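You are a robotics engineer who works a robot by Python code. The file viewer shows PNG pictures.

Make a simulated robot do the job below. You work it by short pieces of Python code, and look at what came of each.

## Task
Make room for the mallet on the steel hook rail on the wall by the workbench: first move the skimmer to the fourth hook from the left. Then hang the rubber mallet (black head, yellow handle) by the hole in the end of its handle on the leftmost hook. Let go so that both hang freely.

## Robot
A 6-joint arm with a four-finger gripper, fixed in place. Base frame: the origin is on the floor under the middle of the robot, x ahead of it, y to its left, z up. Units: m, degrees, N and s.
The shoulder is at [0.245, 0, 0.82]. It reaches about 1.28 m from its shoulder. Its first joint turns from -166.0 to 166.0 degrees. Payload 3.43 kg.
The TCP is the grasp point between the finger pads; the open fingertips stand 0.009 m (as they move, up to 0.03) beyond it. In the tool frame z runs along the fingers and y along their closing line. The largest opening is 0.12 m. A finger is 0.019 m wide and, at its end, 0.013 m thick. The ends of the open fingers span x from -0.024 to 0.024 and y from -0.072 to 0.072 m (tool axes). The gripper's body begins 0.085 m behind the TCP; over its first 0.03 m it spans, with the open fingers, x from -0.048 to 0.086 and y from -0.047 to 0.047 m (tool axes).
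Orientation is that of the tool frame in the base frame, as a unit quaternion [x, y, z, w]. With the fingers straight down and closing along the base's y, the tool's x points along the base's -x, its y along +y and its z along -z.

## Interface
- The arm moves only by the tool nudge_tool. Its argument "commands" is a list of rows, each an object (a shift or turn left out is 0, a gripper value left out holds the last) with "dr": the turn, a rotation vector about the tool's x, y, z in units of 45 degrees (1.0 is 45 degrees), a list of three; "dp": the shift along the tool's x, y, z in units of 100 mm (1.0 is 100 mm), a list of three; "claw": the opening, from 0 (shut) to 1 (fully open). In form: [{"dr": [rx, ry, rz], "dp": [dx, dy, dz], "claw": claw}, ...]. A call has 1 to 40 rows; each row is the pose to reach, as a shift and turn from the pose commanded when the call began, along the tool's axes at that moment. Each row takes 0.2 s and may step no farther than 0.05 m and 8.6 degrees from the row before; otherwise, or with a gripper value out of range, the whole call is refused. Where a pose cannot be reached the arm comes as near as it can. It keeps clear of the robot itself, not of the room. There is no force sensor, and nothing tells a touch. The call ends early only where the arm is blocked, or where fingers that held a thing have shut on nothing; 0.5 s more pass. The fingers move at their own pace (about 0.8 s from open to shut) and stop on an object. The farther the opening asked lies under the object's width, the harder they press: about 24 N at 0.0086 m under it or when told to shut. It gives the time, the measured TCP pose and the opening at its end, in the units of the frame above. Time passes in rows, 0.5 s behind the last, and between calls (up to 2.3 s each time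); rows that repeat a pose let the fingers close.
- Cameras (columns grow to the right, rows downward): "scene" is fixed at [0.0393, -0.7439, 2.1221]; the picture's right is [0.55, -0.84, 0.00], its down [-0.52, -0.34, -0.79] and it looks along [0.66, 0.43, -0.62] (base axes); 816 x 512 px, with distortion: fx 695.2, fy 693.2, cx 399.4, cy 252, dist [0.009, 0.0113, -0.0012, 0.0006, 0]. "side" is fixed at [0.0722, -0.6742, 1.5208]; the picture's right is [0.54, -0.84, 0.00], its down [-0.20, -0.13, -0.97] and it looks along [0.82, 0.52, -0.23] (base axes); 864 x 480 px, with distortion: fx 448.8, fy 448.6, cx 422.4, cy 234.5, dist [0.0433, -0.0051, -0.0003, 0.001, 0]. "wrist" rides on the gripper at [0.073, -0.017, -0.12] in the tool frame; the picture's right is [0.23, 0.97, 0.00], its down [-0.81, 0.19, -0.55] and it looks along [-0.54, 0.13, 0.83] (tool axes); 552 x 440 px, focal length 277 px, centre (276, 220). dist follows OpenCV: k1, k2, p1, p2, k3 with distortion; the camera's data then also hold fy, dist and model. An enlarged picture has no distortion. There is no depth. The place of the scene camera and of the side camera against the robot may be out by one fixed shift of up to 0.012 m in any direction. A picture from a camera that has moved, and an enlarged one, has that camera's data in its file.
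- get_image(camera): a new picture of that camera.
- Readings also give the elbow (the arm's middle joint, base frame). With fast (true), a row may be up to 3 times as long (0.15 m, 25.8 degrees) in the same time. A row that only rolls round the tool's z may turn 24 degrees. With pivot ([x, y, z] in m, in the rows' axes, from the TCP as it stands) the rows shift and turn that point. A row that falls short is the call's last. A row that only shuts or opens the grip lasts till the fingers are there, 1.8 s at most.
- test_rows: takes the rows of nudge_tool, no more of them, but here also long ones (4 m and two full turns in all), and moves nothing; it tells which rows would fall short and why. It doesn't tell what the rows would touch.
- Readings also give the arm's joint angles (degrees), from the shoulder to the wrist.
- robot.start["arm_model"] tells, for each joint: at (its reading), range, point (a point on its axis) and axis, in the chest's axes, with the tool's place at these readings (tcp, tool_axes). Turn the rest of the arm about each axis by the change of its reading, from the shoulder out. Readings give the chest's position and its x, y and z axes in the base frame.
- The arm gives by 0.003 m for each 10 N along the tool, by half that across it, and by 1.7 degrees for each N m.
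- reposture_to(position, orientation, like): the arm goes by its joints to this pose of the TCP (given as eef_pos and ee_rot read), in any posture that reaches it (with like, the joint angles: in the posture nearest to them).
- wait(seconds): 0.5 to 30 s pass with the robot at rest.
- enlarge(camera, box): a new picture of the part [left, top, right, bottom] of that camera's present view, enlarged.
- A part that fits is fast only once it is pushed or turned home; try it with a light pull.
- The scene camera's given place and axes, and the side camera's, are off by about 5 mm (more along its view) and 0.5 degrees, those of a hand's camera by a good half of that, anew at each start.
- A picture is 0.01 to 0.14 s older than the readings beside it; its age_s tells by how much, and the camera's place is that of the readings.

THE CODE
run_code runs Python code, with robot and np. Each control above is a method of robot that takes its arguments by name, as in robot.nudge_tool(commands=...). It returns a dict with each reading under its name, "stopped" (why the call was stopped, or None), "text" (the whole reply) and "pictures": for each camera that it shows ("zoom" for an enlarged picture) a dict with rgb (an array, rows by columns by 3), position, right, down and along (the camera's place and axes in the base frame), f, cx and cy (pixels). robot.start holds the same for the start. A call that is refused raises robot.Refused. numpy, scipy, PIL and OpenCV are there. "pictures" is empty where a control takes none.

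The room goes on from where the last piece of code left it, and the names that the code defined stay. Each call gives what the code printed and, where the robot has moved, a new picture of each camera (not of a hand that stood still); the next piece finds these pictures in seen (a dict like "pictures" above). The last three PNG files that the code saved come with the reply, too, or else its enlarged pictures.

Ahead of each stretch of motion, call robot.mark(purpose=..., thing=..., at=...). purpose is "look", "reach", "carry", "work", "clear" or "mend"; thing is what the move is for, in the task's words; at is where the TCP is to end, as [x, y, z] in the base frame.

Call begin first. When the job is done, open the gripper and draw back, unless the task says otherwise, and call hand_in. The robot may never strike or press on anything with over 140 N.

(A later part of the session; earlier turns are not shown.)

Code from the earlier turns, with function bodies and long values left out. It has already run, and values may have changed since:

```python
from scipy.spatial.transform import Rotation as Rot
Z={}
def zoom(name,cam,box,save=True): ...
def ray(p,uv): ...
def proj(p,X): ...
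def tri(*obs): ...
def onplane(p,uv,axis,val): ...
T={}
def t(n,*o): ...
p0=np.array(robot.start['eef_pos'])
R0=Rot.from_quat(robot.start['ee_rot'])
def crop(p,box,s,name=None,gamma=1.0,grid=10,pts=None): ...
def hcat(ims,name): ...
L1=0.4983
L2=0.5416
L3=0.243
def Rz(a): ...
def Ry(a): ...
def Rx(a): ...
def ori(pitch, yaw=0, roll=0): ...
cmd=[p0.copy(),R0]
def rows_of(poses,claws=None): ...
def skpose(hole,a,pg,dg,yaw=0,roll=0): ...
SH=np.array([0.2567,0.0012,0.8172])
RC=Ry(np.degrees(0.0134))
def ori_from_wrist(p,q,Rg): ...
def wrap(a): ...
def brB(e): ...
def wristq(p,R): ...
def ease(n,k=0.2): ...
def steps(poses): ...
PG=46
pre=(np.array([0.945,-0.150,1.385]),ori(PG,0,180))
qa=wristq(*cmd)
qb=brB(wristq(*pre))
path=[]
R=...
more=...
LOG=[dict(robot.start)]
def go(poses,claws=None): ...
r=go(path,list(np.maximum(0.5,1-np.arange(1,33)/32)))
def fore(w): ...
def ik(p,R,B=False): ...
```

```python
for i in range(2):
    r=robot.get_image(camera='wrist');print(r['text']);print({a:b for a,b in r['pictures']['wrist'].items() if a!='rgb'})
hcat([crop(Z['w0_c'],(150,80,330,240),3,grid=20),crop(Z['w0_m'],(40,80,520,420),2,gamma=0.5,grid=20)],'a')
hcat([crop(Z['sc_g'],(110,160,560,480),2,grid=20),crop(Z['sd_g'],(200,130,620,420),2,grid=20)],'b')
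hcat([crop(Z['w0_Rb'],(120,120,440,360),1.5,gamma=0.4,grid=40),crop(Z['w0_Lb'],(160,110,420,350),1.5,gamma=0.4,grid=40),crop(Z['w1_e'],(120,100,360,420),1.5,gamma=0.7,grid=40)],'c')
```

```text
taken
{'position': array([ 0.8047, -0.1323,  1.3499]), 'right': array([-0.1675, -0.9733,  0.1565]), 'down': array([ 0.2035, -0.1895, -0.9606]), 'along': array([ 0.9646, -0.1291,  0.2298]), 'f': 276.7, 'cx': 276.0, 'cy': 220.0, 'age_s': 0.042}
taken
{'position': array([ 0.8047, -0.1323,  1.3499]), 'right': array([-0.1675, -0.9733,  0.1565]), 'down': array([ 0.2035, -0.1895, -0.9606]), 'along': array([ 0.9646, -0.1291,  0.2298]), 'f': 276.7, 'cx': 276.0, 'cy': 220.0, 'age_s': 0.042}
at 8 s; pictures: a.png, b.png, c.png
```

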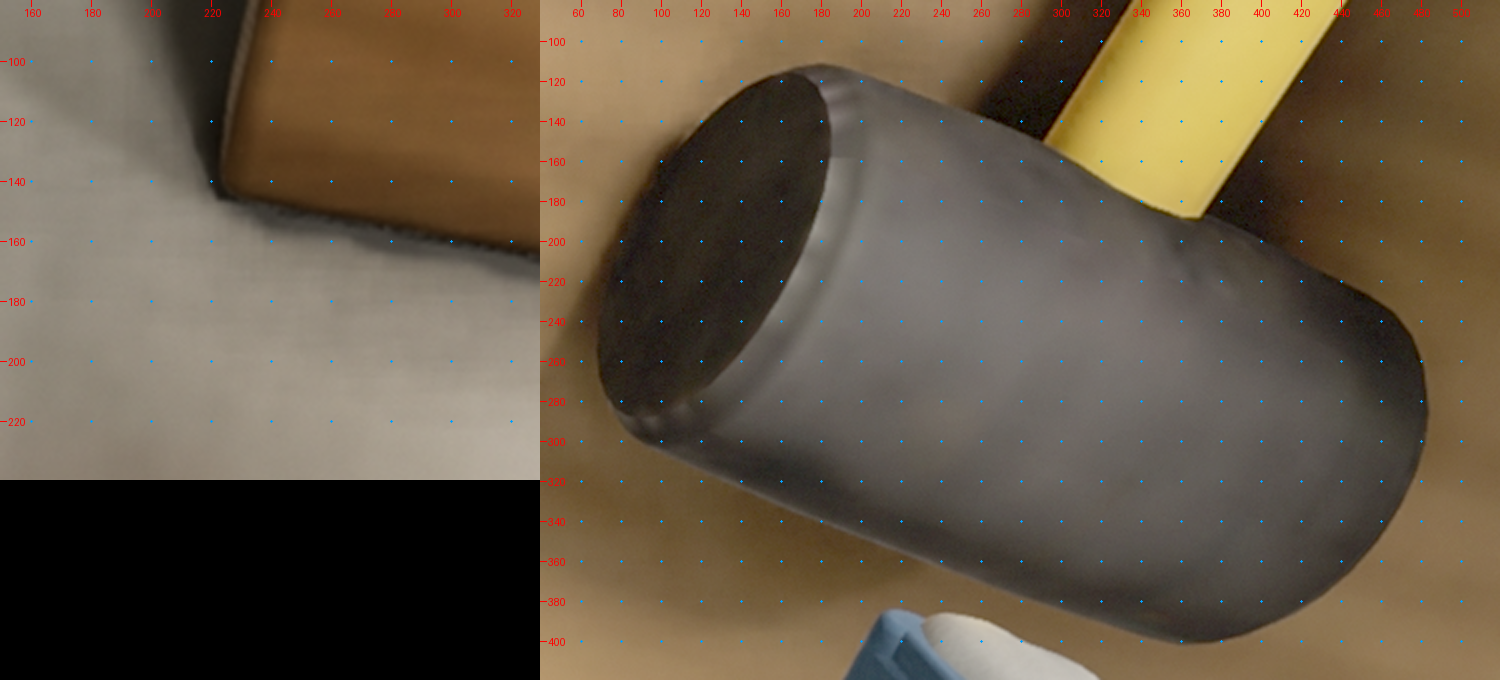

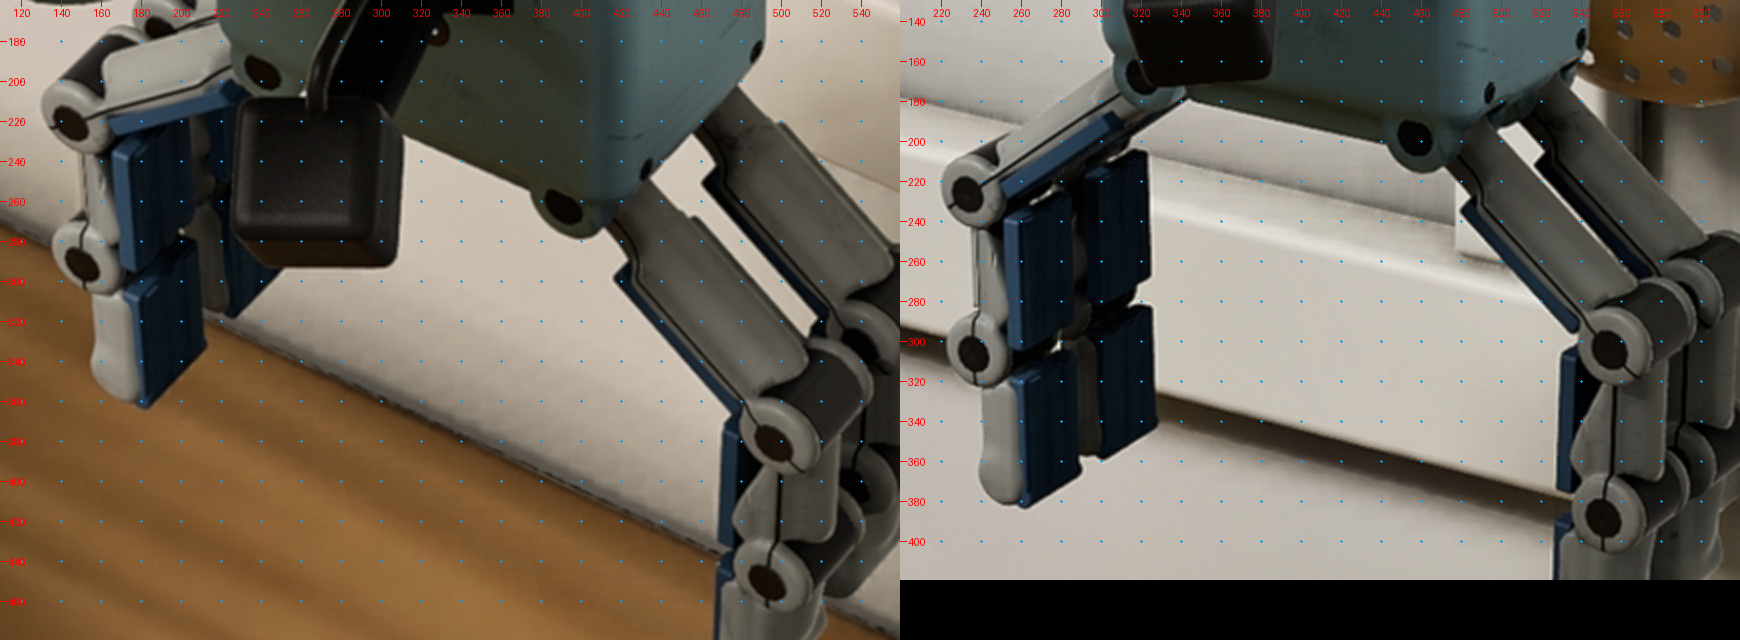

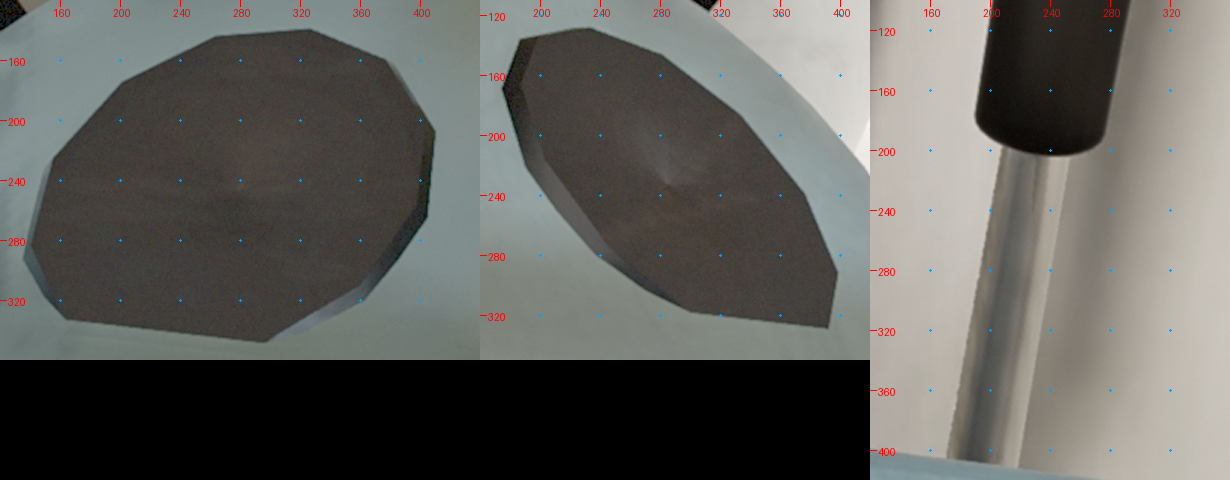

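```python
from scipy.optimize import least_squares
def camR(p): return Rot.from_matrix(np.array([p['right'],p['down'],p['along']]).T)
MP=np.array([0.073,-0.017,-0.12])
_a=R0.inv()*camR(Z['w0']);_b=Rot.from_quat(LOG[1]['ee_rot']).inv()*camR(Z['w1_h1'])
print(_a.as_matrix().T,_b.as_matrix().T)
al=(_a.as_matrix()[:,2]+_b.as_matrix()[:,2]);al/=np.linalg.norm(al);rt=np.cross(al,[0,0,1]);rt/=np.linalg.norm(rt)
MR=Rot.from_matrix(np.array([rt,np.cross(al,rt),al]).T);print(MR.as_matrix().T)
POSE={} # k: list of measurements (p,R)
def addpose(k,rd,wp):
    Rw=camR(wp)*MR.inv()
    POSE[k]=[(np.array(rd['eef_pos']),Rot.from_quat(rd['ee_rot'])),(wp['position']-Rw.apply(MP),Rw)]
    print('pose',k,POSE[k][0][0],POSE[k][1][0],(POSE[k][0][1]*Rw.inv()).as_rotvec(degrees=True))
addpose(0,LOG[0],Z['w0']);addpose(1,LOG[1],Z['w1_h1'])
OBS=[] # (point, image, uv, sigma px, pose)
def ob(pt,k,*l,s=1.0):
    for im,uv in l: OBS.append((pt,im,np.array(uv,float),s,k))
ob('tip1',1,('sc_h1',(143,283)),('sd_h1',(174.5,272.3)),('w1_h1',(296.5,179)))
ob('tip2',1,('sc_h1',(420,371)),('sd_h1',(406,279.7)),('w1_h23',(94.5,169.5)))
ob('tip3',1,('sc_h1',(717.5,465)),('sd_h1',(663,288)),('w1_h23',(483,260)))
ob('tip4',1,('sc_h4',(379,355)),('sd_h4',(415,294.5)))
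ob('tip5',1,('sc_h4',(721,464)),('sd_h4',(734,304.5)))
ob('tip6',1,('sc_h6',(437,401)),('sd_h6',(513,311.5)))
ob('railL',1,('sc_h1',(75,95)),('sd_h1',(116,177.5)),('w1_h1',(58,60)),s=2.5)
ob('sk_hole',1,('sc_h1',(157,330)),('sd_h1',(185.2,327)),('w1_h1',(266,313.5)),s=1.5)
ob('corner',0,('sc_mh',(763,193)),('sd_mh',(730,229)),('w0_c',(226,142)),s=2.5)
ob('m_face',0,('sc_mh',(278,296)),('sd_mh',(295,275)),('w0_m',(126.5,201)),s=1.5)
ob('b+',0,('sc_g',(240.5,196)),('sd_g',(320,168)),s=1.3);ob('b-',0,('sc_g',(391,262.5)),('sd_g',(457,198)))
ob('b+',0,('w0_Lb',(285,234)),s=4);ob('b-',0,('w0_Rb',(279,246)),s=4)
ob('m0+',0,('sc_g',(144.7,220)),('sd_g',(233,227)));ob('m0-',0,('sc_g',(496,381)),('sd_g',(553.5,304)))
ob('d0+',0,('sc_g',(150,291.5)),('sd_g',(236,306)));ob('d0-',0,('sc_g',(492,450.5)),('sd_g',(551,388.5)))
ob('d0+',0,('w0_Ld',(430,195)),s=2);ob('d0-',0,('w0_Rd',(138,111)),s=2)
ob('b-',1,('sc_g1',(267,339.5)),('sd_g1',(323.5,285)));ob('b+',1,('sc_g1',(406,396.5)),('sd_g1',(467,303)))
ob('m1-',1,('sc_g1',(292,197.5)),('sd_g1',(350.5,167)));ob('m1+',1,('sc_g1',(489.7,274)),('sd_g1',(551,187)))
ob('d1-',1,('sc_g1',(328.7,114)),('sd_g1',(387.3,95.3)));ob('d1+',1,('sc_g1',(523.3,186.5)),('sd_g1',(582.5,111.3)))
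ob('m1-',1,('w1_sh',(284,361)),s=2);ob('d1-',1,('w1_sh',(407,218)),s=2);ob('m1+',1,('w1_R',(424,373)),s=2);ob('d1+',1,('w1_R',(260.5,155)),s=2)
ob('tipcorner+',0,('sc_g',(181.5,363)),('sd_g',(261.5,383)),s=2)
TP={'b':[0.029,0.031,-0.095],'m0':[0.027,0.072,-0.06],'d0':[0.027,0.072,-0.025],'m1':[0.027,0.042,-0.04],'d1':[0.027,0.042,-0.008],'tipcorner':[0.023,0.061,0.009]}
CAL={}
def camkind(im): return 'wrist' if im[0]=='w' else ('scene' if im[:2]=='sc' else 'side')
def mk(p,pos,R):
    M=R.as_matrix();q=dict(p);q.update(position=pos,right=M[:,0],down=M[:,1],along=M[:,2]);return q
def corr(p,kind,tool=None,C=None):
    C=C or CAL;c=C[kind]
    if kind!='wrist': return mk(p,p['position']+c[:3],Rot.from_rotvec(c[3:])*camR(p))
    if tool is None:
        Rw=camR(p)*MR.inv();tool=(p['position']-Rw.apply(MP),Rw)
    return mk(p,tool[0]+tool[1].apply(MP+c[:3]),tool[1]*Rot.from_rotvec(c[3:])*MR)
def ba(verbose=True):
    wp=sorted({o[0] for o in OBS if o[0][-1] not in '+-'});tp=sorted({o[0][:-1] for o in OBS if o[0][-1] in '+-'});ks=sorted(POSE)
    x0=np.concatenate([np.zeros(21+6*len(ks))]+[T[n] for n in wp]+[TP[n] for n in tp])
    def unpack(x):
        C={'scene':x[:6],'side':x[6:12],'wrist':x[12:18],'common':x[18:21]};i=21;P={}
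        for k in ks:P[k]=(POSE[k][0][0]+x[i:i+3],Rot.from_rotvec(x[i+3:i+6])*POSE[k][0][1]);i+=6
        W={}
        for n in wp+tp:W[n]=x[i:i+3];i+=3
        return C,P,W
    def res(x):
        C,P,W=unpack(x);out=[];cache={}
        for pt,im,uv,s,k in OBS:
            X=W[pt] if pt[-1] not in '+-' else P[k][0]+P[k][1].apply(W[pt[:-1]]*[1,1 if pt[-1]=='+' else -1,1])
            if im not in cache: cache[im]=corr(Z[im],camkind(im),P[k],C)
            out.append((proj(cache[im],X)-uv-0.5)/s)
        d=np.radians
        for n in('scene','side'):out+=[(C[n][:3]-C['common'])/0.004,C[n][3:]/d(0.4)]
        out+=[C['common']/0.006,C['wrist'][:3]/0.002,C['wrist'][3:]/d(0.25)]
        for k in ks:
            for p,R in POSE[k]:out+=[(P[k][0]-p)/0.001,(P[k][1]*R.inv()).as_rotvec()/d(0.15)]
        out.append([(W['tipcorner'][2]-0.0085)/0.001,(W['tipcorner'][0]-0.0228)/0.001])
        out.append([(W[n][0]-W['d1'][0])/0.0004 for n in('m0','m1','d0')])
        tips=np.array([W['tip%d'%i] for i in range(1,7)])
        out+=[np.diff(tips,2,axis=0).ravel()/0.0002,np.diff(tips[:,2])/0.0002]
        return np.concatenate(out)
    so=least_squares(res,x0,x_scale=0.001,loss='soft_l1',f_scale=2)
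    C,P,W=unpack(so.x);CAL.update(C);sd=np.sqrt(np.diag(np.linalg.inv(so.jac.T@so.jac)));SD=unpack(sd)[2]
    if verbose:
        print('cost',so.cost)
        for n in('scene','side','wrist'):print(n,C[n][:3]*1000,np.degrees(C[n][3:]))
        for k in ks:print('pose',k,P[k][0],(P[k][0]-POSE[k][0][0])*1000,(P[k][1]*POSE[k][0][1].inv()).as_rotvec(degrees=True))
        for n in W:print(n,W[n],np.round(SD[n]*1000,1))
        for i,o in enumerate(OBS):
            e=so.fun[2*i:2*i+2]
            if np.abs(e).max()>1.8:print('  big',o[0],o[1],e*o[3])
    return P,W
PP,W=ba()
```

```text
[[ 0.2285  0.9735 -0.0034]
 [-0.8111  0.1884 -0.5538]
 [-0.5385  0.1293  0.8326]] [[ 0.2289  0.9734  0.0014]
 [-0.8117  0.1916 -0.5517]
 [-0.5373  0.1252  0.834 ]]
[[ 0.2302  0.9731  0.    ]
 [-0.811   0.1918 -0.5527]
 [-0.5379  0.1272  0.8334]]
pose 0 [ 0.9178 -0.153   1.0711] [ 0.9171 -0.1508  1.0719] [-0.2082  0.0254  0.102 ]
pose 1 [ 0.9426 -0.1501  1.3868] [ 0.9404 -0.1496  1.3861] [ 0.0139  0.053  -0.1199]
cost 15.398175748605608
scene [-3.1818 -0.9062  6.0215] [ 0.3447 -0.0022 -0.0641]
side [1.9867 0.2857 6.474 ] [ 0.0855 -0.016  -0.1578]
wrist [-1.2248 -0.8905  3.9661] [ 0.1062  0.3178 -0.0417]
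pose 0 [ 0.9169 -0.152   1.0715] [-0.9201  0.9551  0.4312] [ 0.0921 -0.0319 -0.0537]
pose 1 [ 0.9423 -0.1497  1.3863] [-0.2818  0.359  -0.4549] [-0.0059 -0.0791  0.0808]
corner [ 1.0926 -0.146   0.8515] [3.5 1.5 3.6]
m_face [ 0.914  -0.026   0.8811] [2.1 1.4 2.6]
railL [ 1.0621 -0.1001  1.5069] [2.5 0.9 1.3]
sk_hole [ 1.0339 -0.1495  1.4494] [2.2 0.7 1.1]
tip1 [ 1.0239 -0.1499  1.4714] [2.2 0.7 1.1]
tip2 [ 1.024  -0.2491  1.4714] [2.2 0.8 1.1]
tip3 [ 1.024  -0.3484  1.4714] [2.2 1.1 1.1]
tip4 [ 1.024  -0.4478  1.4714] [2.2 1.5 1.1]
tip5 [ 1.0239 -0.5471  1.4714] [2.3 1.9 1.1]
tip6 [ 1.0239 -0.6465  1.4714] [2.4 2.3 1.2]
b [ 0.0271  0.0308 -0.0914] [1.6 0.2 1. ]
d0 [ 0.0272  0.0721 -0.0246] [1.6 0.4 1.2]
d1 [ 0.027   0.0426 -0.0056] [1.6 0.2 1.2]
m0 [ 0.0271  0.0729 -0.0584] [1.6 0.4 1.1]
m1 [ 0.027   0.0435 -0.0393] [1.6 0.2 1.1]
tipcorner [0.0233 0.0626 0.0084] [0.9 1.2 0.9]
at 8 s; pictures: none, as the robot has not moved
```

```python
def cz(n,k=None): return corr(Z[n],camkind(n),PP[k] if k is not None else None)
print('hend',tri((cz('w1_e',1),(233,183)),(cz('sd_s1'),(426.5,352)),(cz('sc_s1'),(397,392))))
def edges(n,v,u0,u1,th=60):
    g=Z[n]['rgb'].mean(2);u=np.where(g[v,u0:u1]<th)[0]+u0;return u.min(),u.max()+1
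def plane(p,a,b):
    o,d=ray(p,a);_,e=ray(p,b);n=np.cross(d,e);n/=np.linalg.norm(n);return n,n@o
pl=[]
for n,k,vs,u0,u1 in(('sd_s1',None,(110,330),380,490),('sc_s1',None,(150,370),350,470)):
    pl.append(plane(cz(n,k),*[(np.mean(edges(n,v,u0,u1)),v+.5) for v in vs]))
o,d=ray(cz('w1_h1',1),(np.mean(edges('w1_h1',370,150,360,90)),370.5));_,e=ray(cz('w1_e',1),(np.mean(edges('w1_e',150,170,320,90)),150.5));n=np.cross(d,e);n/=np.linalg.norm(n);pl.append((n,n@o))
for z in(1.449,1.40,1.35):
    A=np.array([n[:2] for n,c in pl]);b=np.array([c-n[2]*z for n,c in pl]);s=np.linalg.lstsq(A,b,rcond=None)[0];print(z,s,(A@s-b)*1000)
for nm,k,tp,pts in (('sc_h1',None,'tip2',[(420,371),(419,402),(420,411),(425,414),(448,395),(456,385),(461,372),(463,350),(472,225)]),('sd_h1',None,'tip2',[(406,279.5),(405.8,316),(408,325),(413,328.5),(428,327),(433,322),(435.5,311),(437.5,270),(440.5,190)]),('w1_h23',1,'tip3',[(483,260),(481,312),(476,329),(464,341),(410,356),(393,354),(386,338),(386,200)])):
    P=np.array([onplane(cz(nm,k),np.array(q)+.5,1,W[tp][1]) for q in pts]); print(nm); print(np.round((P-P[0])*1000,1)[:,[0,2]].tolist())
# 2D clearance
def hookline():
    th=np.radians(np.linspace(184,270,30));th2=np.radians(np.linspace(270,360,30))
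    a=np.array([7.2,-12.8])+6.3*np.c_[np.cos(th),np.sin(th)];b=np.array([22.7,-12.8])+6.3*np.c_[np.cos(th2),np.sin(th2)]
    return np.vstack([np.linspace([0,-0.7],a[0],30),a,np.linspace(a[-1],b[0],30),b,np.linspace(b[-1],[29,30],50)])
HL=hookline()
def sdbox(q,h):
    d=np.abs(q)-h;return np.linalg.norm(np.maximum(d,0),axis=-1)+np.minimum(d.max(-1),0)
def clear(c,a,gap,Lb,Lm,br):
    a=np.radians(a);up=np.array([np.sin(a),np.cos(a)]);n=np.array([np.cos(a),-np.sin(a)])
    q=np.stack([(HL-c[...,None,:])@n,(HL-c[...,None,:])@up],-1)
    d=np.minimum.reduce([sdbox(q-[0,gap/2+br/6],[Lb/2,br/6]),sdbox(q-[0,gap/2+br/2],[Lb/4,br/2]),sdbox(q-[0,-gap/2-50],[Lm/2,50])]).min(-1)-1.75
    near=np.linalg.norm(q,axis=-1).min(-1)
    return np.where(near<5,d,-9)
gx,gz=np.meshgrid(np.arange(-4,18,.25),np.arange(-24,1,.25));GC=np.stack([gx,gz],-1)
for nm,par in(('skimmer',(10.4,13,15.5,8.5)),('mallet',(9.3,24,26,9))):
    print(nm)
    for a in(0,10,20,30,40,50,60,70,75,80):
        c=clear(GC,a,*par);m=c>c.max()-0.15;print(a,np.round(c.max(),2),GC[m].mean(0).round(1),GC[m].min(0),GC[m].max(0))
```

```text
hend (array([ 1.0376, -0.1497,  1.3427]), [0.1, 0.2, 0.1])
1.449 [ 1.0411 -0.1496] [ 0.2289 -0.2182 -0.0129]
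1.4 [ 1.0381 -0.1504] [ 0.0794 -0.0757 -0.0045]
1.35 [ 1.0352 -0.1514] [-0.0731  0.0697  0.0041]
sc_h1
[[0.0, 0.0], [0.7, -11.4], [1.8, -15.1], [5.4, -18.0], [20.4, -18.9], [25.5, -17.9], [28.3, -14.6], [28.6, -6.8], [28.5, 37.0]]
sd_h1
[[0.0, 0.0], [0.9, -13.6], [3.2, -17.1], [7.9, -18.7], [21.9, -19.0], [26.5, -17.4], [28.5, -13.3], [29.1, 2.3], [29.3, 32.3]]
w1_h23
[[0.0, 0.0], [0.8, -12.8], [2.2, -16.6], [5.5, -18.8], [21.2, -18.7], [26.5, -16.9], [28.7, -12.0], [28.9, 26.9]]
skimmer
0 3.35 [ 14.9 -19.1] [ 13.   -19.25] [ 17. -19.]
10 2.39 [ 11.5 -18.9] [ 10.5 -19. ] [ 13.   -18.75]
20 1.74 [  8.7 -18.2] [  8.5  -18.25] [  9. -18.]
30 1.23 [  6.9 -17.3] [  6.5 -17.5] [  7.25 -17.  ]
40 1.02 [  5.2 -16.2] [  5.   -16.25] [  5.5 -16. ]
50 1.51 [-3.8  0.8] [-3.75  0.75] [-3.75  0.75]
60 1.95 [-2.5  0.6] [-2.5  0.5] [-2.5   0.75]
70 2.53 [-1.5  0.6] [-1.5  0.5] [-1.5   0.75]
75 2.8 [-0.9 -0. ] [-1. -1.] [-0.75  0.75]
80 3.08 [-0.4 -0.6] [-0.75 -2.25] [-0.25  0.75]
mallet
0 0.25 [ 14.9 -17.3] [ 14.75 -18.5 ] [ 15.  -16.5]
10 0.13 [ 13.7 -17.7] [ 13.5 -18. ] [ 14.  -17.5]
20 -0.51 [ 11.7 -17.7] [ 11.5 -18. ] [ 12.  -17.5]
30 -1.21 [  9.3 -16.5] [  9.   -16.75] [  9.75 -16.25]
40 -1.55 [  6.6 -14.8] [  6.5 -15. ] [  7.  -14.5]
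50 -1.19 [-3.9 -2.4] [-4.   -2.75] [-3.75 -2.  ]
60 0.38 [-3.8  0.6] [-3.75  0.5 ] [-3.75  0.75]
70 1.28 [-2.2  0.3] [-2.25 -0.25] [-2.    0.75]
75 1.77 [-1.  -1.5] [-1.5 -4.5] [-0.25  0.75]
80 2.25 [-0.5 -1.5] [-1. -4.] [0.   0.75]
at 8 s; pictures: none, as the robot has not moved
```

```python
pa=plane(cz('w1_h1',1),(160,0),(75,440));pb=plane(cz('sd_h1'),(178,10),(177,150))
cx=np.linalg.solve([pa[0][:2],pb[0][:2]],[pa[1]-pa[0][2]*1.4,pb[1]-pb[0][2]*1.4]);print('conduit edge',cx)
DL=np.array([-0.002,0.0005,0.001])
def line(p1,R1,n,k=0.35):
    dr=(cmd[1].inv()*R1).as_rotvec()
    return [(cmd[0]+(p1-cmd[0])*s,cmd[1]*Rot.from_rotvec(dr*s)) for s in ease(n,k)]
Rg=ori(46,0,180);pg_=np.array([1.0394,-0.1499,1.4034])-Rg.apply([0,0,0.010]);print(pg_)
if cx[0]>1.072 or cx[1]>-0.112:
    r=go(line(pg_-DL,Rg,7),[0.35]*7)
    zoom('w2_h1','wrist',[200,50,384,197],False);zoom('sc_g2','scene',[350,140,510,240],False);zoom('sd_g2','side',[370,145,530,234],False)
    addpose(2,r,Z['w2_h1'])
    crop(Z['w2_h1'],(0,0,552,440),2,'a',gamma=0.8,grid=20)
    hcat([crop(Z['sc_g2'],(200,20,560,510),2,grid=20),crop(Z['sd_g2'],(240,0,600,480),2,grid=20)],'b')
```

```text
conduit edge [ 1.0818 -0.1188]
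[ 1.0325 -0.1499  1.3962]
time: 9.2
eef_pos: [1.0328, -0.1502, 1.3962]
ee_rot: [0.373, -0.002, 0.928, 0.001]
width: 0.0426
joint angles: [13.9, 10.0, 0.0, 100.2, -12.4, -48.5, -161.4]
elbow: [0.3284, -0.0218, 1.3097]
joints allow a turn about the tool's z of: [330.0, -10.0]
chest position: [0.2564, 0.0012, 0.8172]
chest axes: [[0.9999, 0.0, -0.0134], [0.0, 1.0, 0.0], [0.0134, 0.0, 0.9999]]
stopped None err mm [-1.6534  0.2     0.9934] deg [ 0.1695 -0.2057 -0.1921]
pose 2 [ 1.0328 -0.1502  1.3962] [ 1.0317 -0.148   1.3979] [ 0.0185 -0.029  -0.1392]
at 9 s; pictures: scene, wrist, side, a.png, b.png
```

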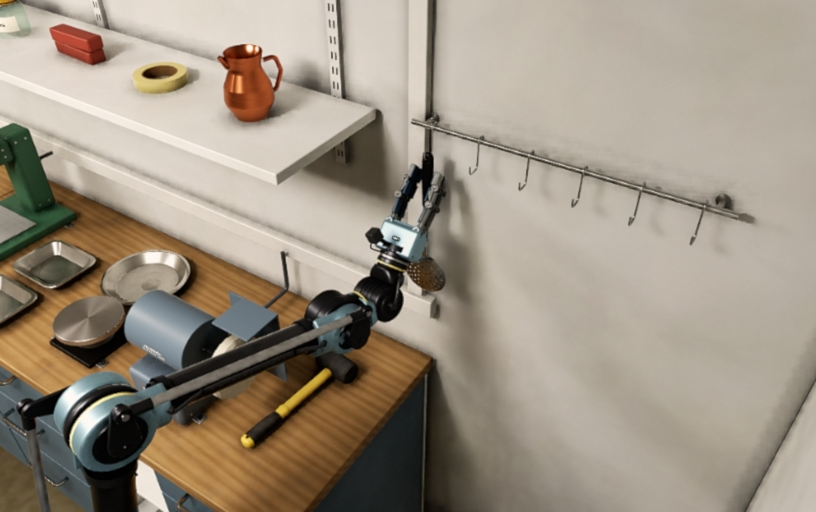

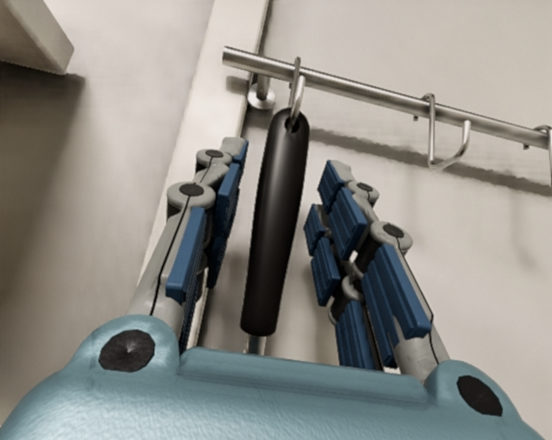

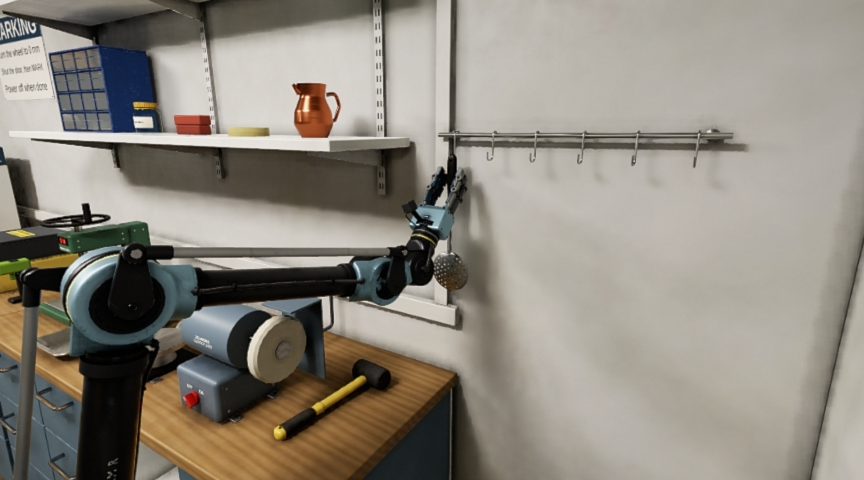

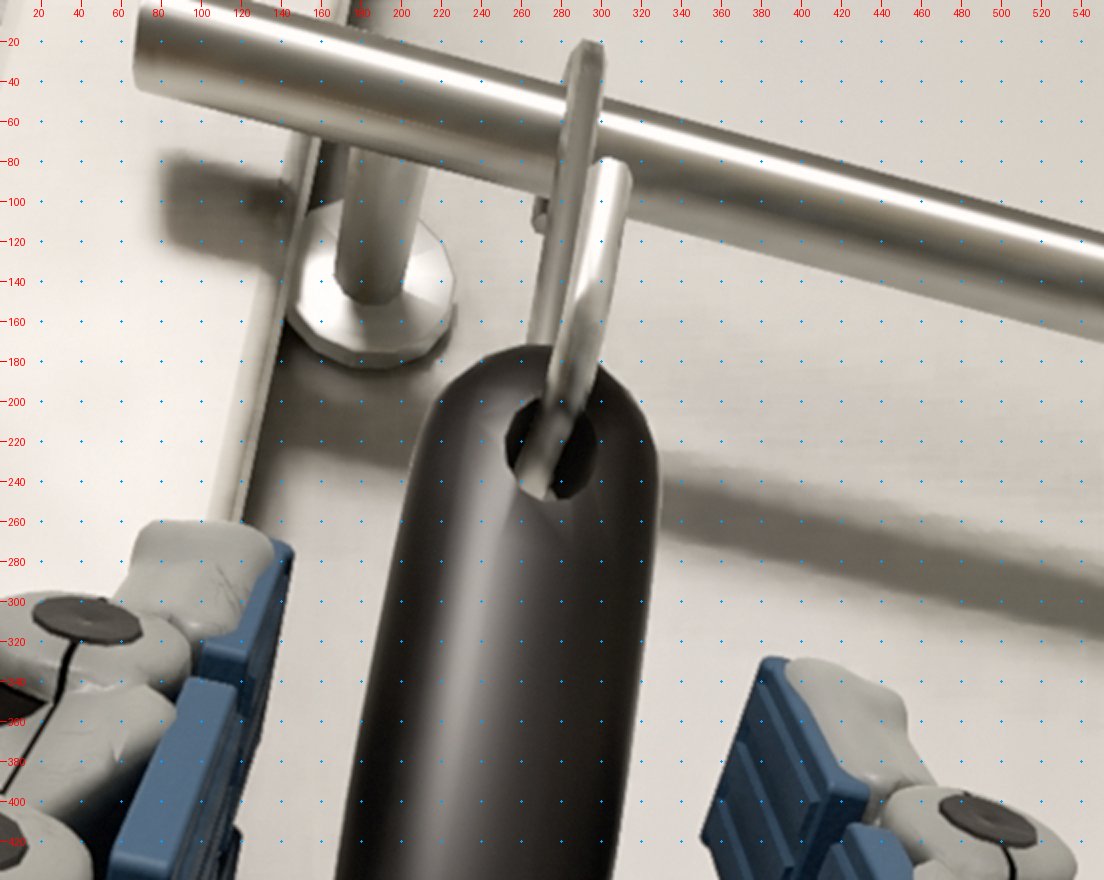

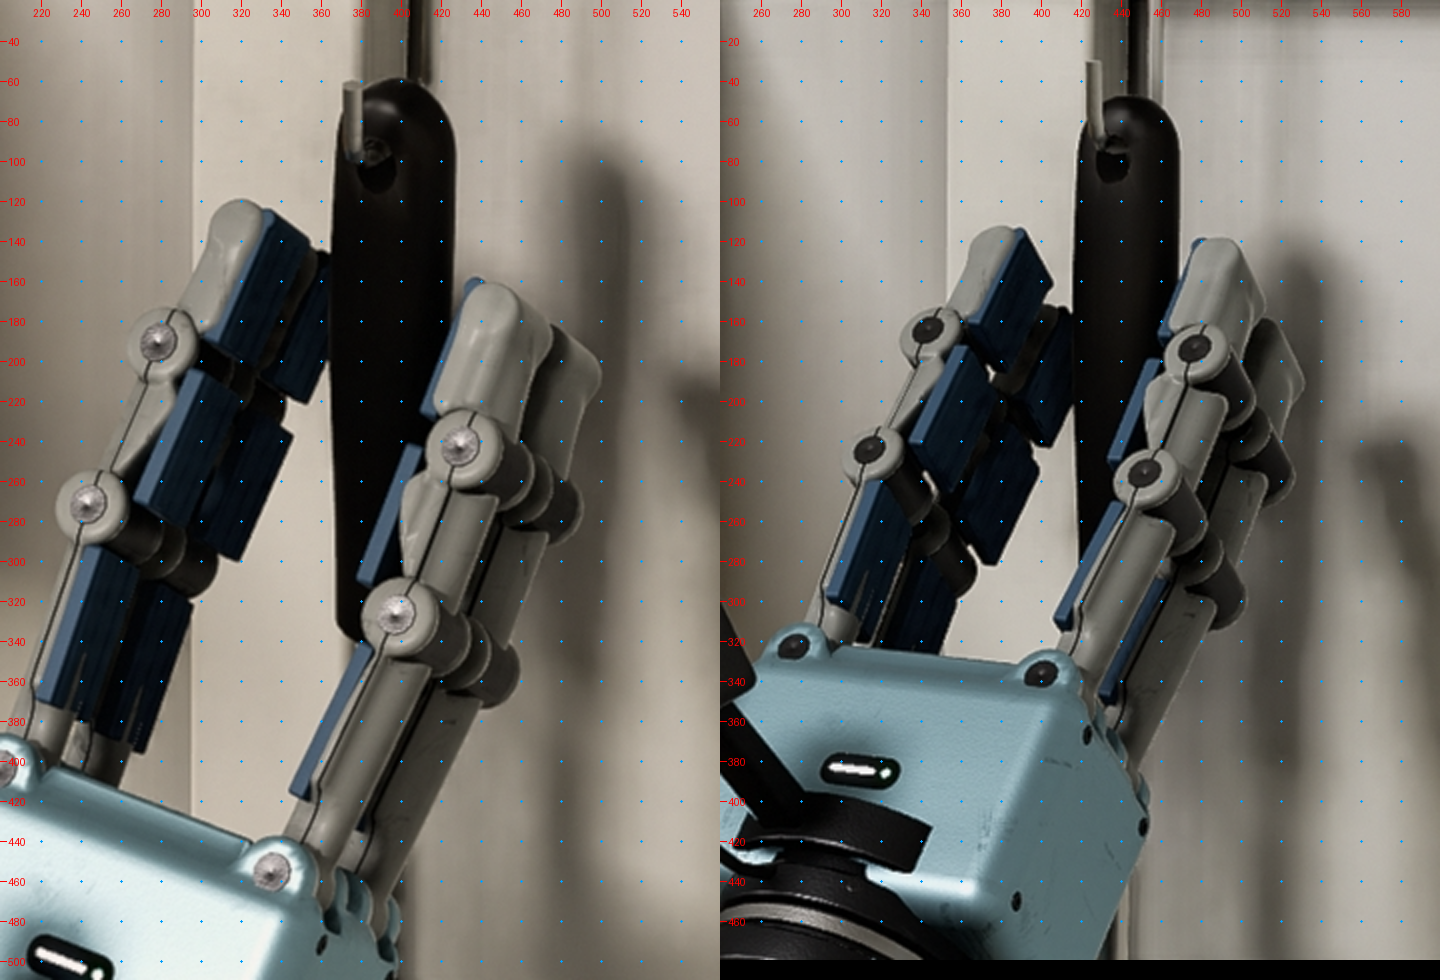

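```python
zoom('w2_h2','wrist',[400,85,515,177],False)
g=crop(Z['w2_h2'],(100,20,400,420),2,'a',grid=20)
ob('tip1',2,('w2_h1',(304.5,86)),s=1.5);ob('sk_hole',2,('w2_h1',(274.5,223)),s=1.5)
ob('b-',2,('sd_g2',(276,322.3)));ob('b+',2,('sc_g2',(335.3,455.5)),('sd_g2',(400,335.5)))
ob('m2-',2,('sc_g2',(243.3,271)),('sd_g2',(313.7,224)));ob('m2+',2,('sc_g2',(397.5,327.3)),('sd_g2',(451.3,235.7)))
ob('d2-',2,('sc_g2',(278.3,190.3)),('sd_g2',(342.7,163.7)));ob('d2+',2,('sc_g2',(429.5,243.5)),('sd_g2',(476.3,173)))
ob('d2-',2,('w2_h1',(43,308)),s=2);ob('d2+',2,('w2_h1',(493.5,408.5)),s=2)
TP.update(m2=[0.027,0.034,-0.04],d2=[0.027,0.034,-0.005])
import inspect
CMDS={0:(p0,R0),1:pre,2:tuple(cmd)}
def ba(verbose=True):
    wp=sorted({o[0] for o in OBS if o[0][-1] not in '+-'});tp=sorted({o[0][:-1] for o in OBS if o[0][-1] in '+-'});ks=sorted(POSE)
    x0=np.concatenate([np.zeros(27+6*len(ks))]+[T[n] for n in wp]+[TP[n] for n in tp])
    def unpack(x):
        C={'scene':x[:6],'side':x[6:12],'wrist':x[12:18],'common':x[18:21],'cmd':x[21:27]};i=27;P={}
        for k in ks:P[k]=(POSE[k][0][0]+x[i:i+3],Rot.from_rotvec(x[i+3:i+6])*POSE[k][0][1]);i+=6
        W={}
        for n in wp+tp:W[n]=x[i:i+3];i+=3
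        return C,P,W
    def res(x):
        C,P,W=unpack(x);out=[];cache={}
        for pt,im,uv,s,k in OBS:
            X=W[pt] if pt[-1] not in '+-' else P[k][0]+P[k][1].apply(W[pt[:-1]]*[1,1 if pt[-1]=='+' else -1,1])
            if im not in cache: cache[im]=corr(Z[im],camkind(im),P[k],C)
            out.append((proj(cache[im],X)-uv-0.5)/s)
        d=np.radians
        for n in('scene','side'):out+=[(C[n][:3]-C['common'])/0.004,C[n][3:]/d(0.4)]
        out+=[C['common']/0.006,C['wrist'][:3]/0.0025,C['wrist'][3:]/d(0.25)]
        Rc=Rot.from_rotvec(C['cmd'][3:])
        for k in ks:
            for p,R in POSE[k]:out+=[(P[k][0]-p)/0.001,(P[k][1]*R.inv()).as_rotvec()/d(0.15)]
            if k in CMDS: out+=[(P[k][0]-(p0+C['cmd'][:3]+Rc.apply(CMDS[k][0]-p0)))/0.0006,(P[k][1]*(Rc*CMDS[k][1]).inv()).as_rotvec()/d(0.2)]
        out.append([(W['tipcorner'][2]-0.0085)/0.001,(W['tipcorner'][0]-0.0228)/0.001])
        out.append([(W[n][0]-W['d1'][0])/0.0004 for n in('m0','m1','d0','m2','d2')])
        tips=np.array([W['tip%d'%i] for i in range(1,7)])
        out+=[np.diff(tips,2,axis=0).ravel()/0.0002,np.diff(tips[:,2])/0.0002]
        return np.concatenate(out)
    so=least_squares(res,x0,x_scale=0.001,loss='soft_l1',f_scale=2)
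    C,P,W=unpack(so.x);CAL.update(C);sd=np.sqrt(np.diag(np.linalg.inv(so.jac.T@so.jac)));SD=unpack(sd)[2]
    if verbose:
        print('cost',so.cost)
        for n in('scene','side','wrist','cmd'):print(n,C[n][:3]*1000,np.degrees(C[n][3:]))
        for k in ks:print('pose',k,P[k][0],(P[k][0]-POSE[k][0][0])*1000,(P[k][1]*POSE[k][0][1].inv()).as_rotvec(degrees=True),(P[k][0]-CMDS[k][0])*1000 if k in CMDS else '')
        for n in W:print(n,W[n],np.round(SD[n]*1000,1))
        for i,o in enumerate(OBS):
            e=so.fun[2*i:2*i+2]
            if np.abs(e).max()>1.8:print('  big',o[0],o[1],e*o[3])
    return P,W
PP,W=ba()
print(proj(cz('w2_h2',2),W['tip2']))
he=tri((cz('w1_e',1),(233,183)),(cz('sd_s1'),(426.5,352)),(cz('sc_s1'),(397,392)))[0]
for X in (W['sk_hole'],he,W['tip1']):print(X,PP[2][1].inv().apply(X-PP[2][0]))
```

```text
cost 20.990245171383787
scene [-2.5163 -0.6635  6.9683] [ 0.323   0.0206 -0.063 ]
side [2.4437 0.6431 6.8778] [ 0.0702  0.0047 -0.1734]
wrist [-1.8056 -0.8764  4.2808] [ 0.1023  0.3349 -0.032 ]
cmd [-1.078   1.2459  0.9871] [ 0.1061 -0.2246 -0.0745]
pose 0 [ 0.9169 -0.1519  1.0718] [-0.8573  1.082   0.7175] [ 0.0877 -0.0599 -0.0529] [-0.8573  1.082   0.7175]
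pose 1 [ 0.9426 -0.1494  1.3864] [-0.0485  0.6757 -0.3888] [-0.0123 -0.0752  0.0925] [-2.4485  0.5757  1.4112]
pose 2 [ 1.032  -0.1497  1.3966] [-0.7678  0.5144  0.4111] [0.007  0.0245 0.0736] [-2.4212  0.7144  1.4045]
corner [ 1.0934 -0.1458  0.8511] [3.4 1.5 3.4]
m_face [ 0.9147 -0.0257  0.8807] [2.1 1.3 2.4]
railL [ 1.063  -0.0998  1.5069] [2.4 0.8 1.2]
sk_hole [ 1.0346 -0.1493  1.4494] [2.2 0.5 1. ]
tip1 [ 1.0249 -0.1495  1.4714] [2.1 0.5 1. ]
tip2 [ 1.0249 -0.2488  1.4714] [2.1 0.7 1. ]
tip3 [ 1.025  -0.3482  1.4714] [2.2 0.9 1. ]
tip4 [ 1.025  -0.4476  1.4714] [2.2 1.3 1. ]
tip5 [ 1.025  -0.5469  1.4714] [2.3 1.6 1. ]
tip6 [ 1.0251 -0.6464  1.4714] [2.4 2.  1.1]
b [ 0.0266  0.0308 -0.0911] [1.7 0.2 0.9]
d0 [ 0.0267  0.0721 -0.0243] [1.7 0.3 1.1]
d1 [ 0.0264  0.0426 -0.0053] [1.7 0.2 1.2]
d2 [ 0.0266  0.0337 -0.0041] [1.8 0.2 1.2]
m0 [ 0.0265  0.073  -0.0581] [1.8 0.4 1.1]
m1 [ 0.0265  0.0435 -0.039 ] [1.7 0.2 1.1]
m2 [ 0.0265  0.0346 -0.0379] [1.8 0.3 1.1]
tipcorner [0.0232 0.0623 0.0084] [0.9 1.2 0.8]
[318.6244 181.3805]
[ 1.0346 -0.1493  1.4494] [ 0.0347 -0.0006  0.0398]
[ 1.0386 -0.1494  1.3426] [-0.0421 -0.0001 -0.0345]
[ 1.0249 -0.1495  1.4714] [ 0.057  -0.0004  0.049 ]
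at 9 s; pictures: a.png
```

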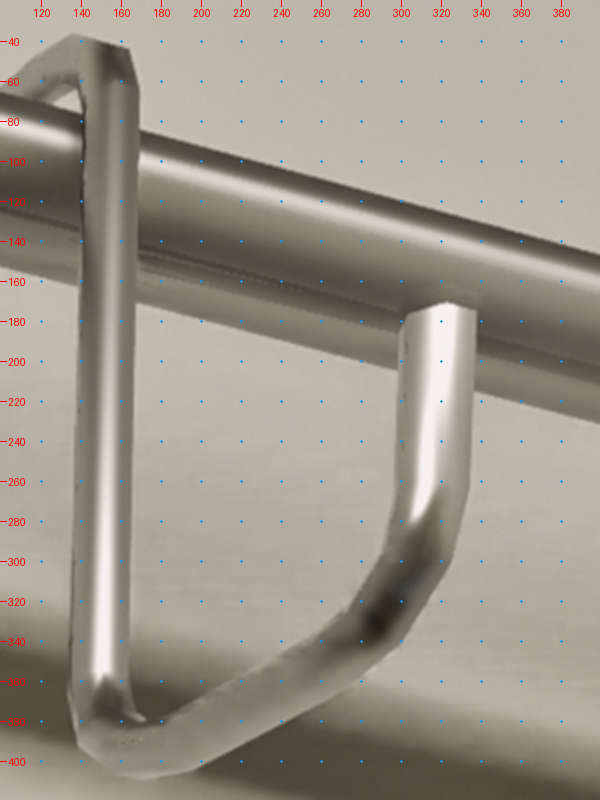

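```python
ob('tip2',2,('w2_h2',(318.5,180)),s=2)
r=go([tuple(cmd)],[0.0])
zoom('w3_h1','wrist',[200,50,384,197],False);zoom('sc_g3','scene',[350,140,510,240],False);zoom('sd_g3','side',[370,145,530,234],False)
crop(Z['w3_h1'],(0,0,552,440),2,'a',gamma=0.8,grid=20)
hcat([crop(Z['sc_g3'],(200,20,560,510),2,grid=20),crop(Z['sd_g3'],(240,0,600,480),2,grid=20)],'b')
```

```text
time: 10.0
eef_pos: [1.0325, -0.1505, 1.3967]
ee_rot: [0.373, -0.001, 0.928, 0.0]
width: 0.0245
joint angles: [14.0, 9.9, 0.0, 100.1, -12.5, -48.4, -161.3]
elbow: [0.3272, -0.0216, 1.3105]
joints allow a turn about the tool's z of: [330.0, -10.0]
chest position: [0.2563, 0.0012, 0.8173]
chest axes: [[0.9999, 0.0, -0.0133], [0.0, 1.0, 0.0], [0.0133, 0.0, 0.9999]]
stopped None err mm [-1.9534 -0.1     1.4934] deg [ 0.1062 -0.2057 -0.0429]
at 10 s; pictures: scene, wrist, side, a.png, b.png
```

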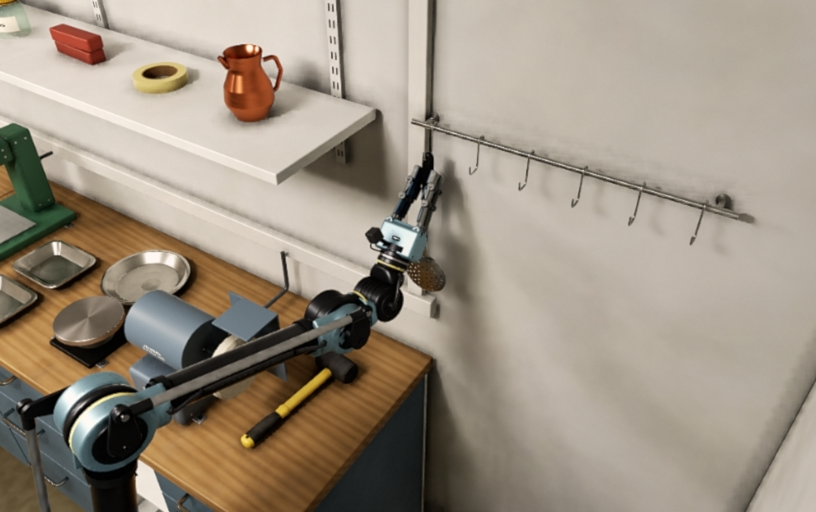

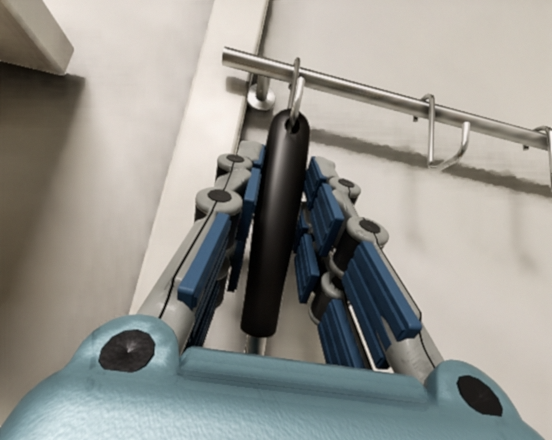

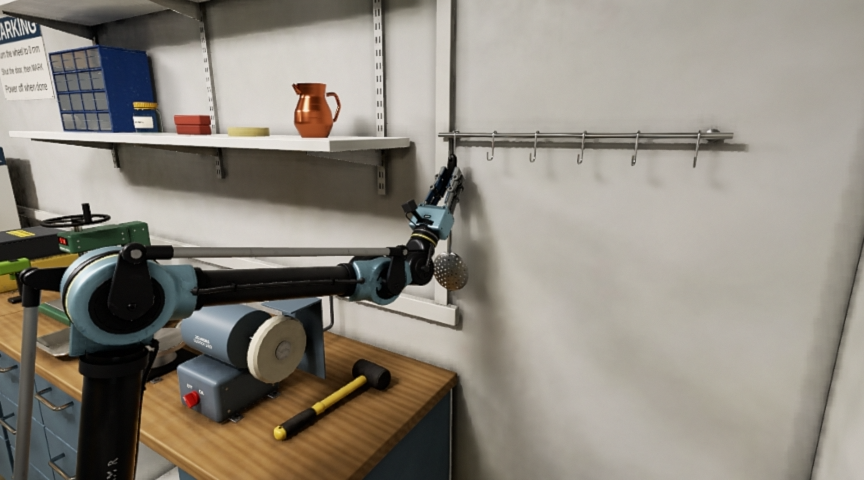

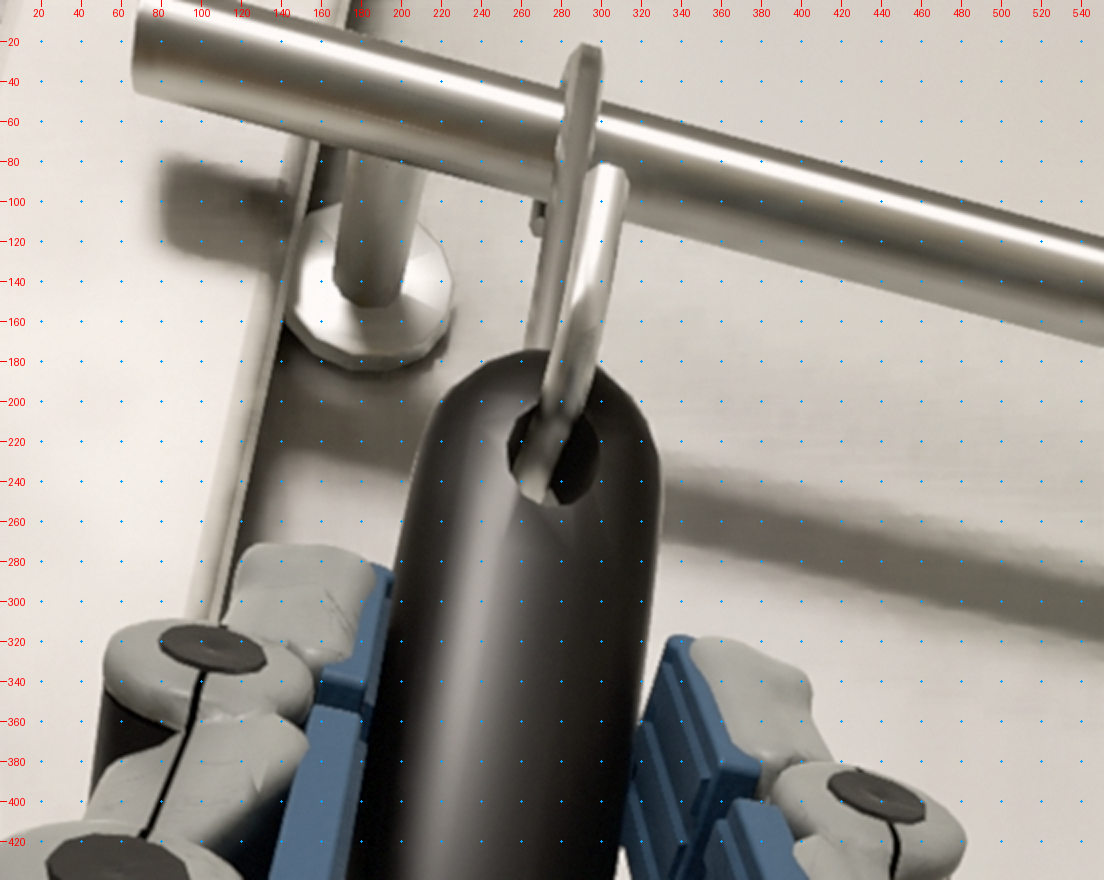

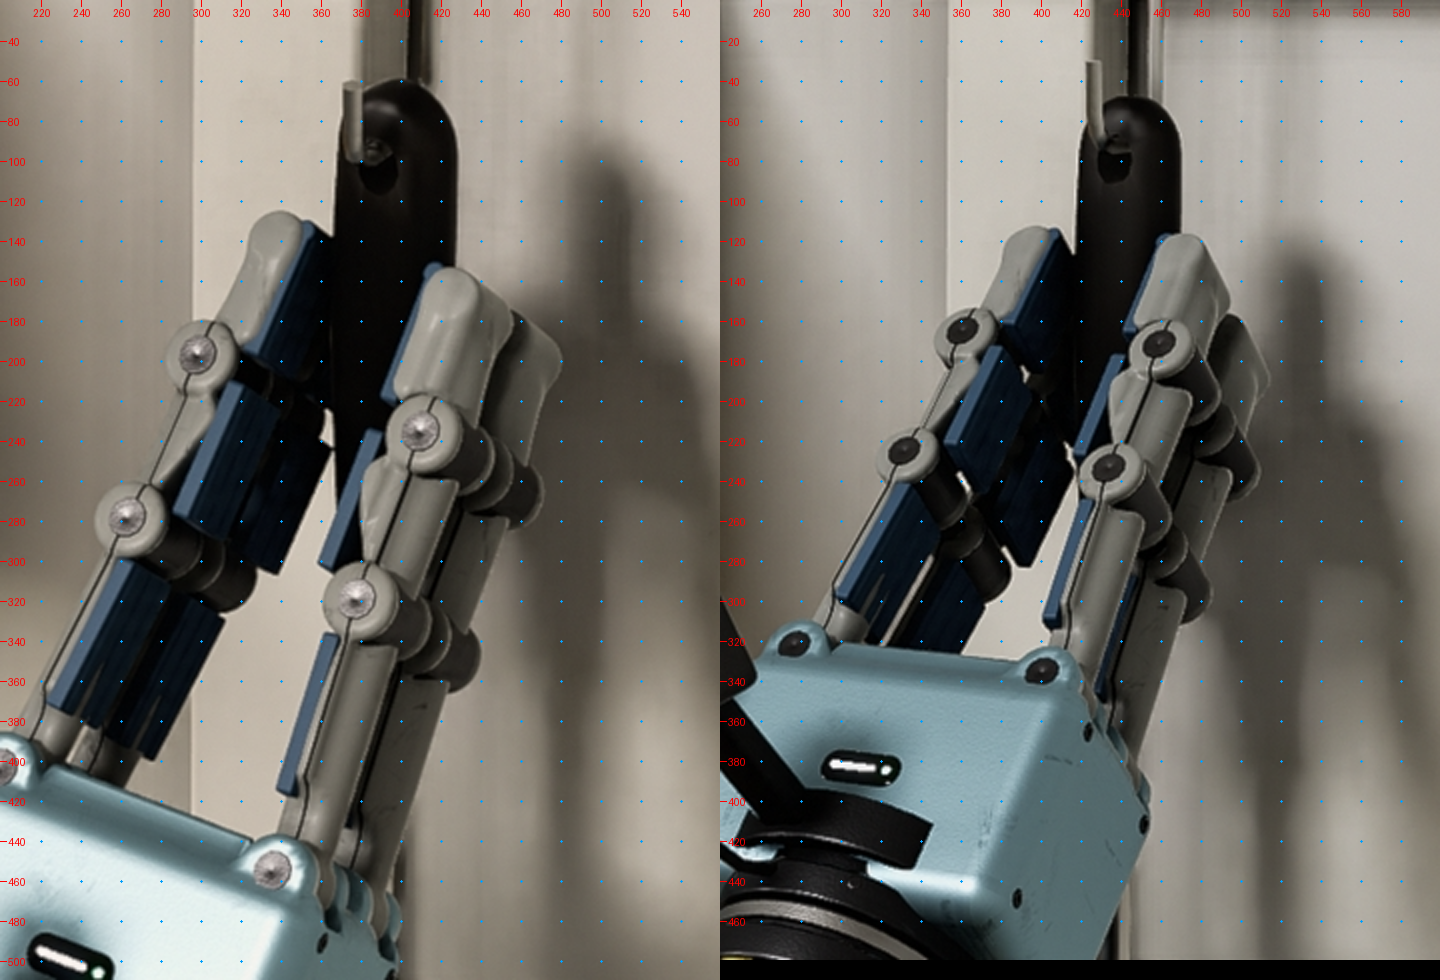

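```python
from scipy.interpolate import PchipInterpolator
PP,W=ba(False)
def tocmd(p,R):
    Rc=Rot.from_rotvec(CAL['cmd'][3:]);return p0+Rc.inv().apply(p-p0-CAL['cmd'][:3]),Rc.inv()*R
def totrue(p,R):
    Rc=Rot.from_rotvec(CAL['cmd'][3:]);return p0+CAL['cmd'][:3]+Rc.apply(p-p0),Rc*R
pt,Rt=totrue(*cmd)
HS=Rt.inv().apply(W['sk_hole']+[0.0072,-0.0003,-0.0002]-pt);RS=Ry(2).inv()*Rt
print(HS,(pt+Rt.apply(HS)-W['tip1'])*1000)
def held(c,a,yaw=0,H=None,Rr=None):
    H=HS if H is None else H;Rr=RS if Rr is None else Rr
    R=Rz(yaw)*Ry(a)*Rr;return tocmd(c-R.apply(H),R)
SKP=np.array([[2,17,-22.2],[4,14.8,-19.8],[10,11.8,-18.9],[20,8.7,-18.2],[30,6.9,-17.3],[40,5.2,-16.2],[50,3.6,-14.5],[60,2.2,-12.2],[70,0.8,-8],[74,0.3,-5]])
skf=PchipInterpolator(SKP[:,0],SKP[:,1:])
def rel(tip,xz,y=0):return tip+np.array([xz[0],y,xz[1]])/1000
path=[held(rel(W['tip1'],skf(a)),a) for a in 2+36*ease(13,0.3)]
print(steps(path),ik(*path[-1],B=True))
robot.mark(purpose='carry',thing='skimmer',at=[1.032,-0.448,1.397])
r=go(path)
def look(k,wb=[200,50,384,197],sc=[365,115,501,200],sd=[385,120,529,200]):
    zoom('w%d'%k,'wrist',wb,False);zoom('sc%d'%k,'scene',sc,False);zoom('sd%d'%k,'side',sd,False)
look(4)
crop(Z['w4'],(150,80,400,330),4,'a',gamma=0.6,grid=20)
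hcat([crop(Z['sc4'],(290,170,460,340),4,gamma=0.55,grid=20),crop(Z['sd4'],(310,140,480,310),4,gamma=0.55,grid=20)],'b')
```

```text
[ 0.0294 -0.0004  0.0446] [ 16.9015  -0.0732 -22.2391]
(np.float64(0.0051), np.float64(3.95)) [  17.1  -58.9  -19.7 -119.5  762.8]
time: 12.8
eef_pos: [0.9932, -0.1501, 1.4188]
ee_rot: [0.642, 0.0, 0.766, 0.0]
width: 0.0245
joint angles: [17.0, -2.8, 0.0, 81.0, -56.6, -20.0, -121.8]
elbow: [0.2222, 0.0056, 1.3186]
joints allow a turn about the tool's z of: [290.0, -50.0]
chest position: [0.2564, 0.0012, 0.8172]
chest axes: [[0.9999, 0.0, -0.0134], [0.0, 1.0, 0.0], [0.0134, 0.0, 0.9999]]
stopped None err mm [-0.9377  0.2384  1.9524] deg [ 0.0639 -0.0658  0.0489]
at 13 s; pictures: scene, wrist, side, a.png, b.png
```

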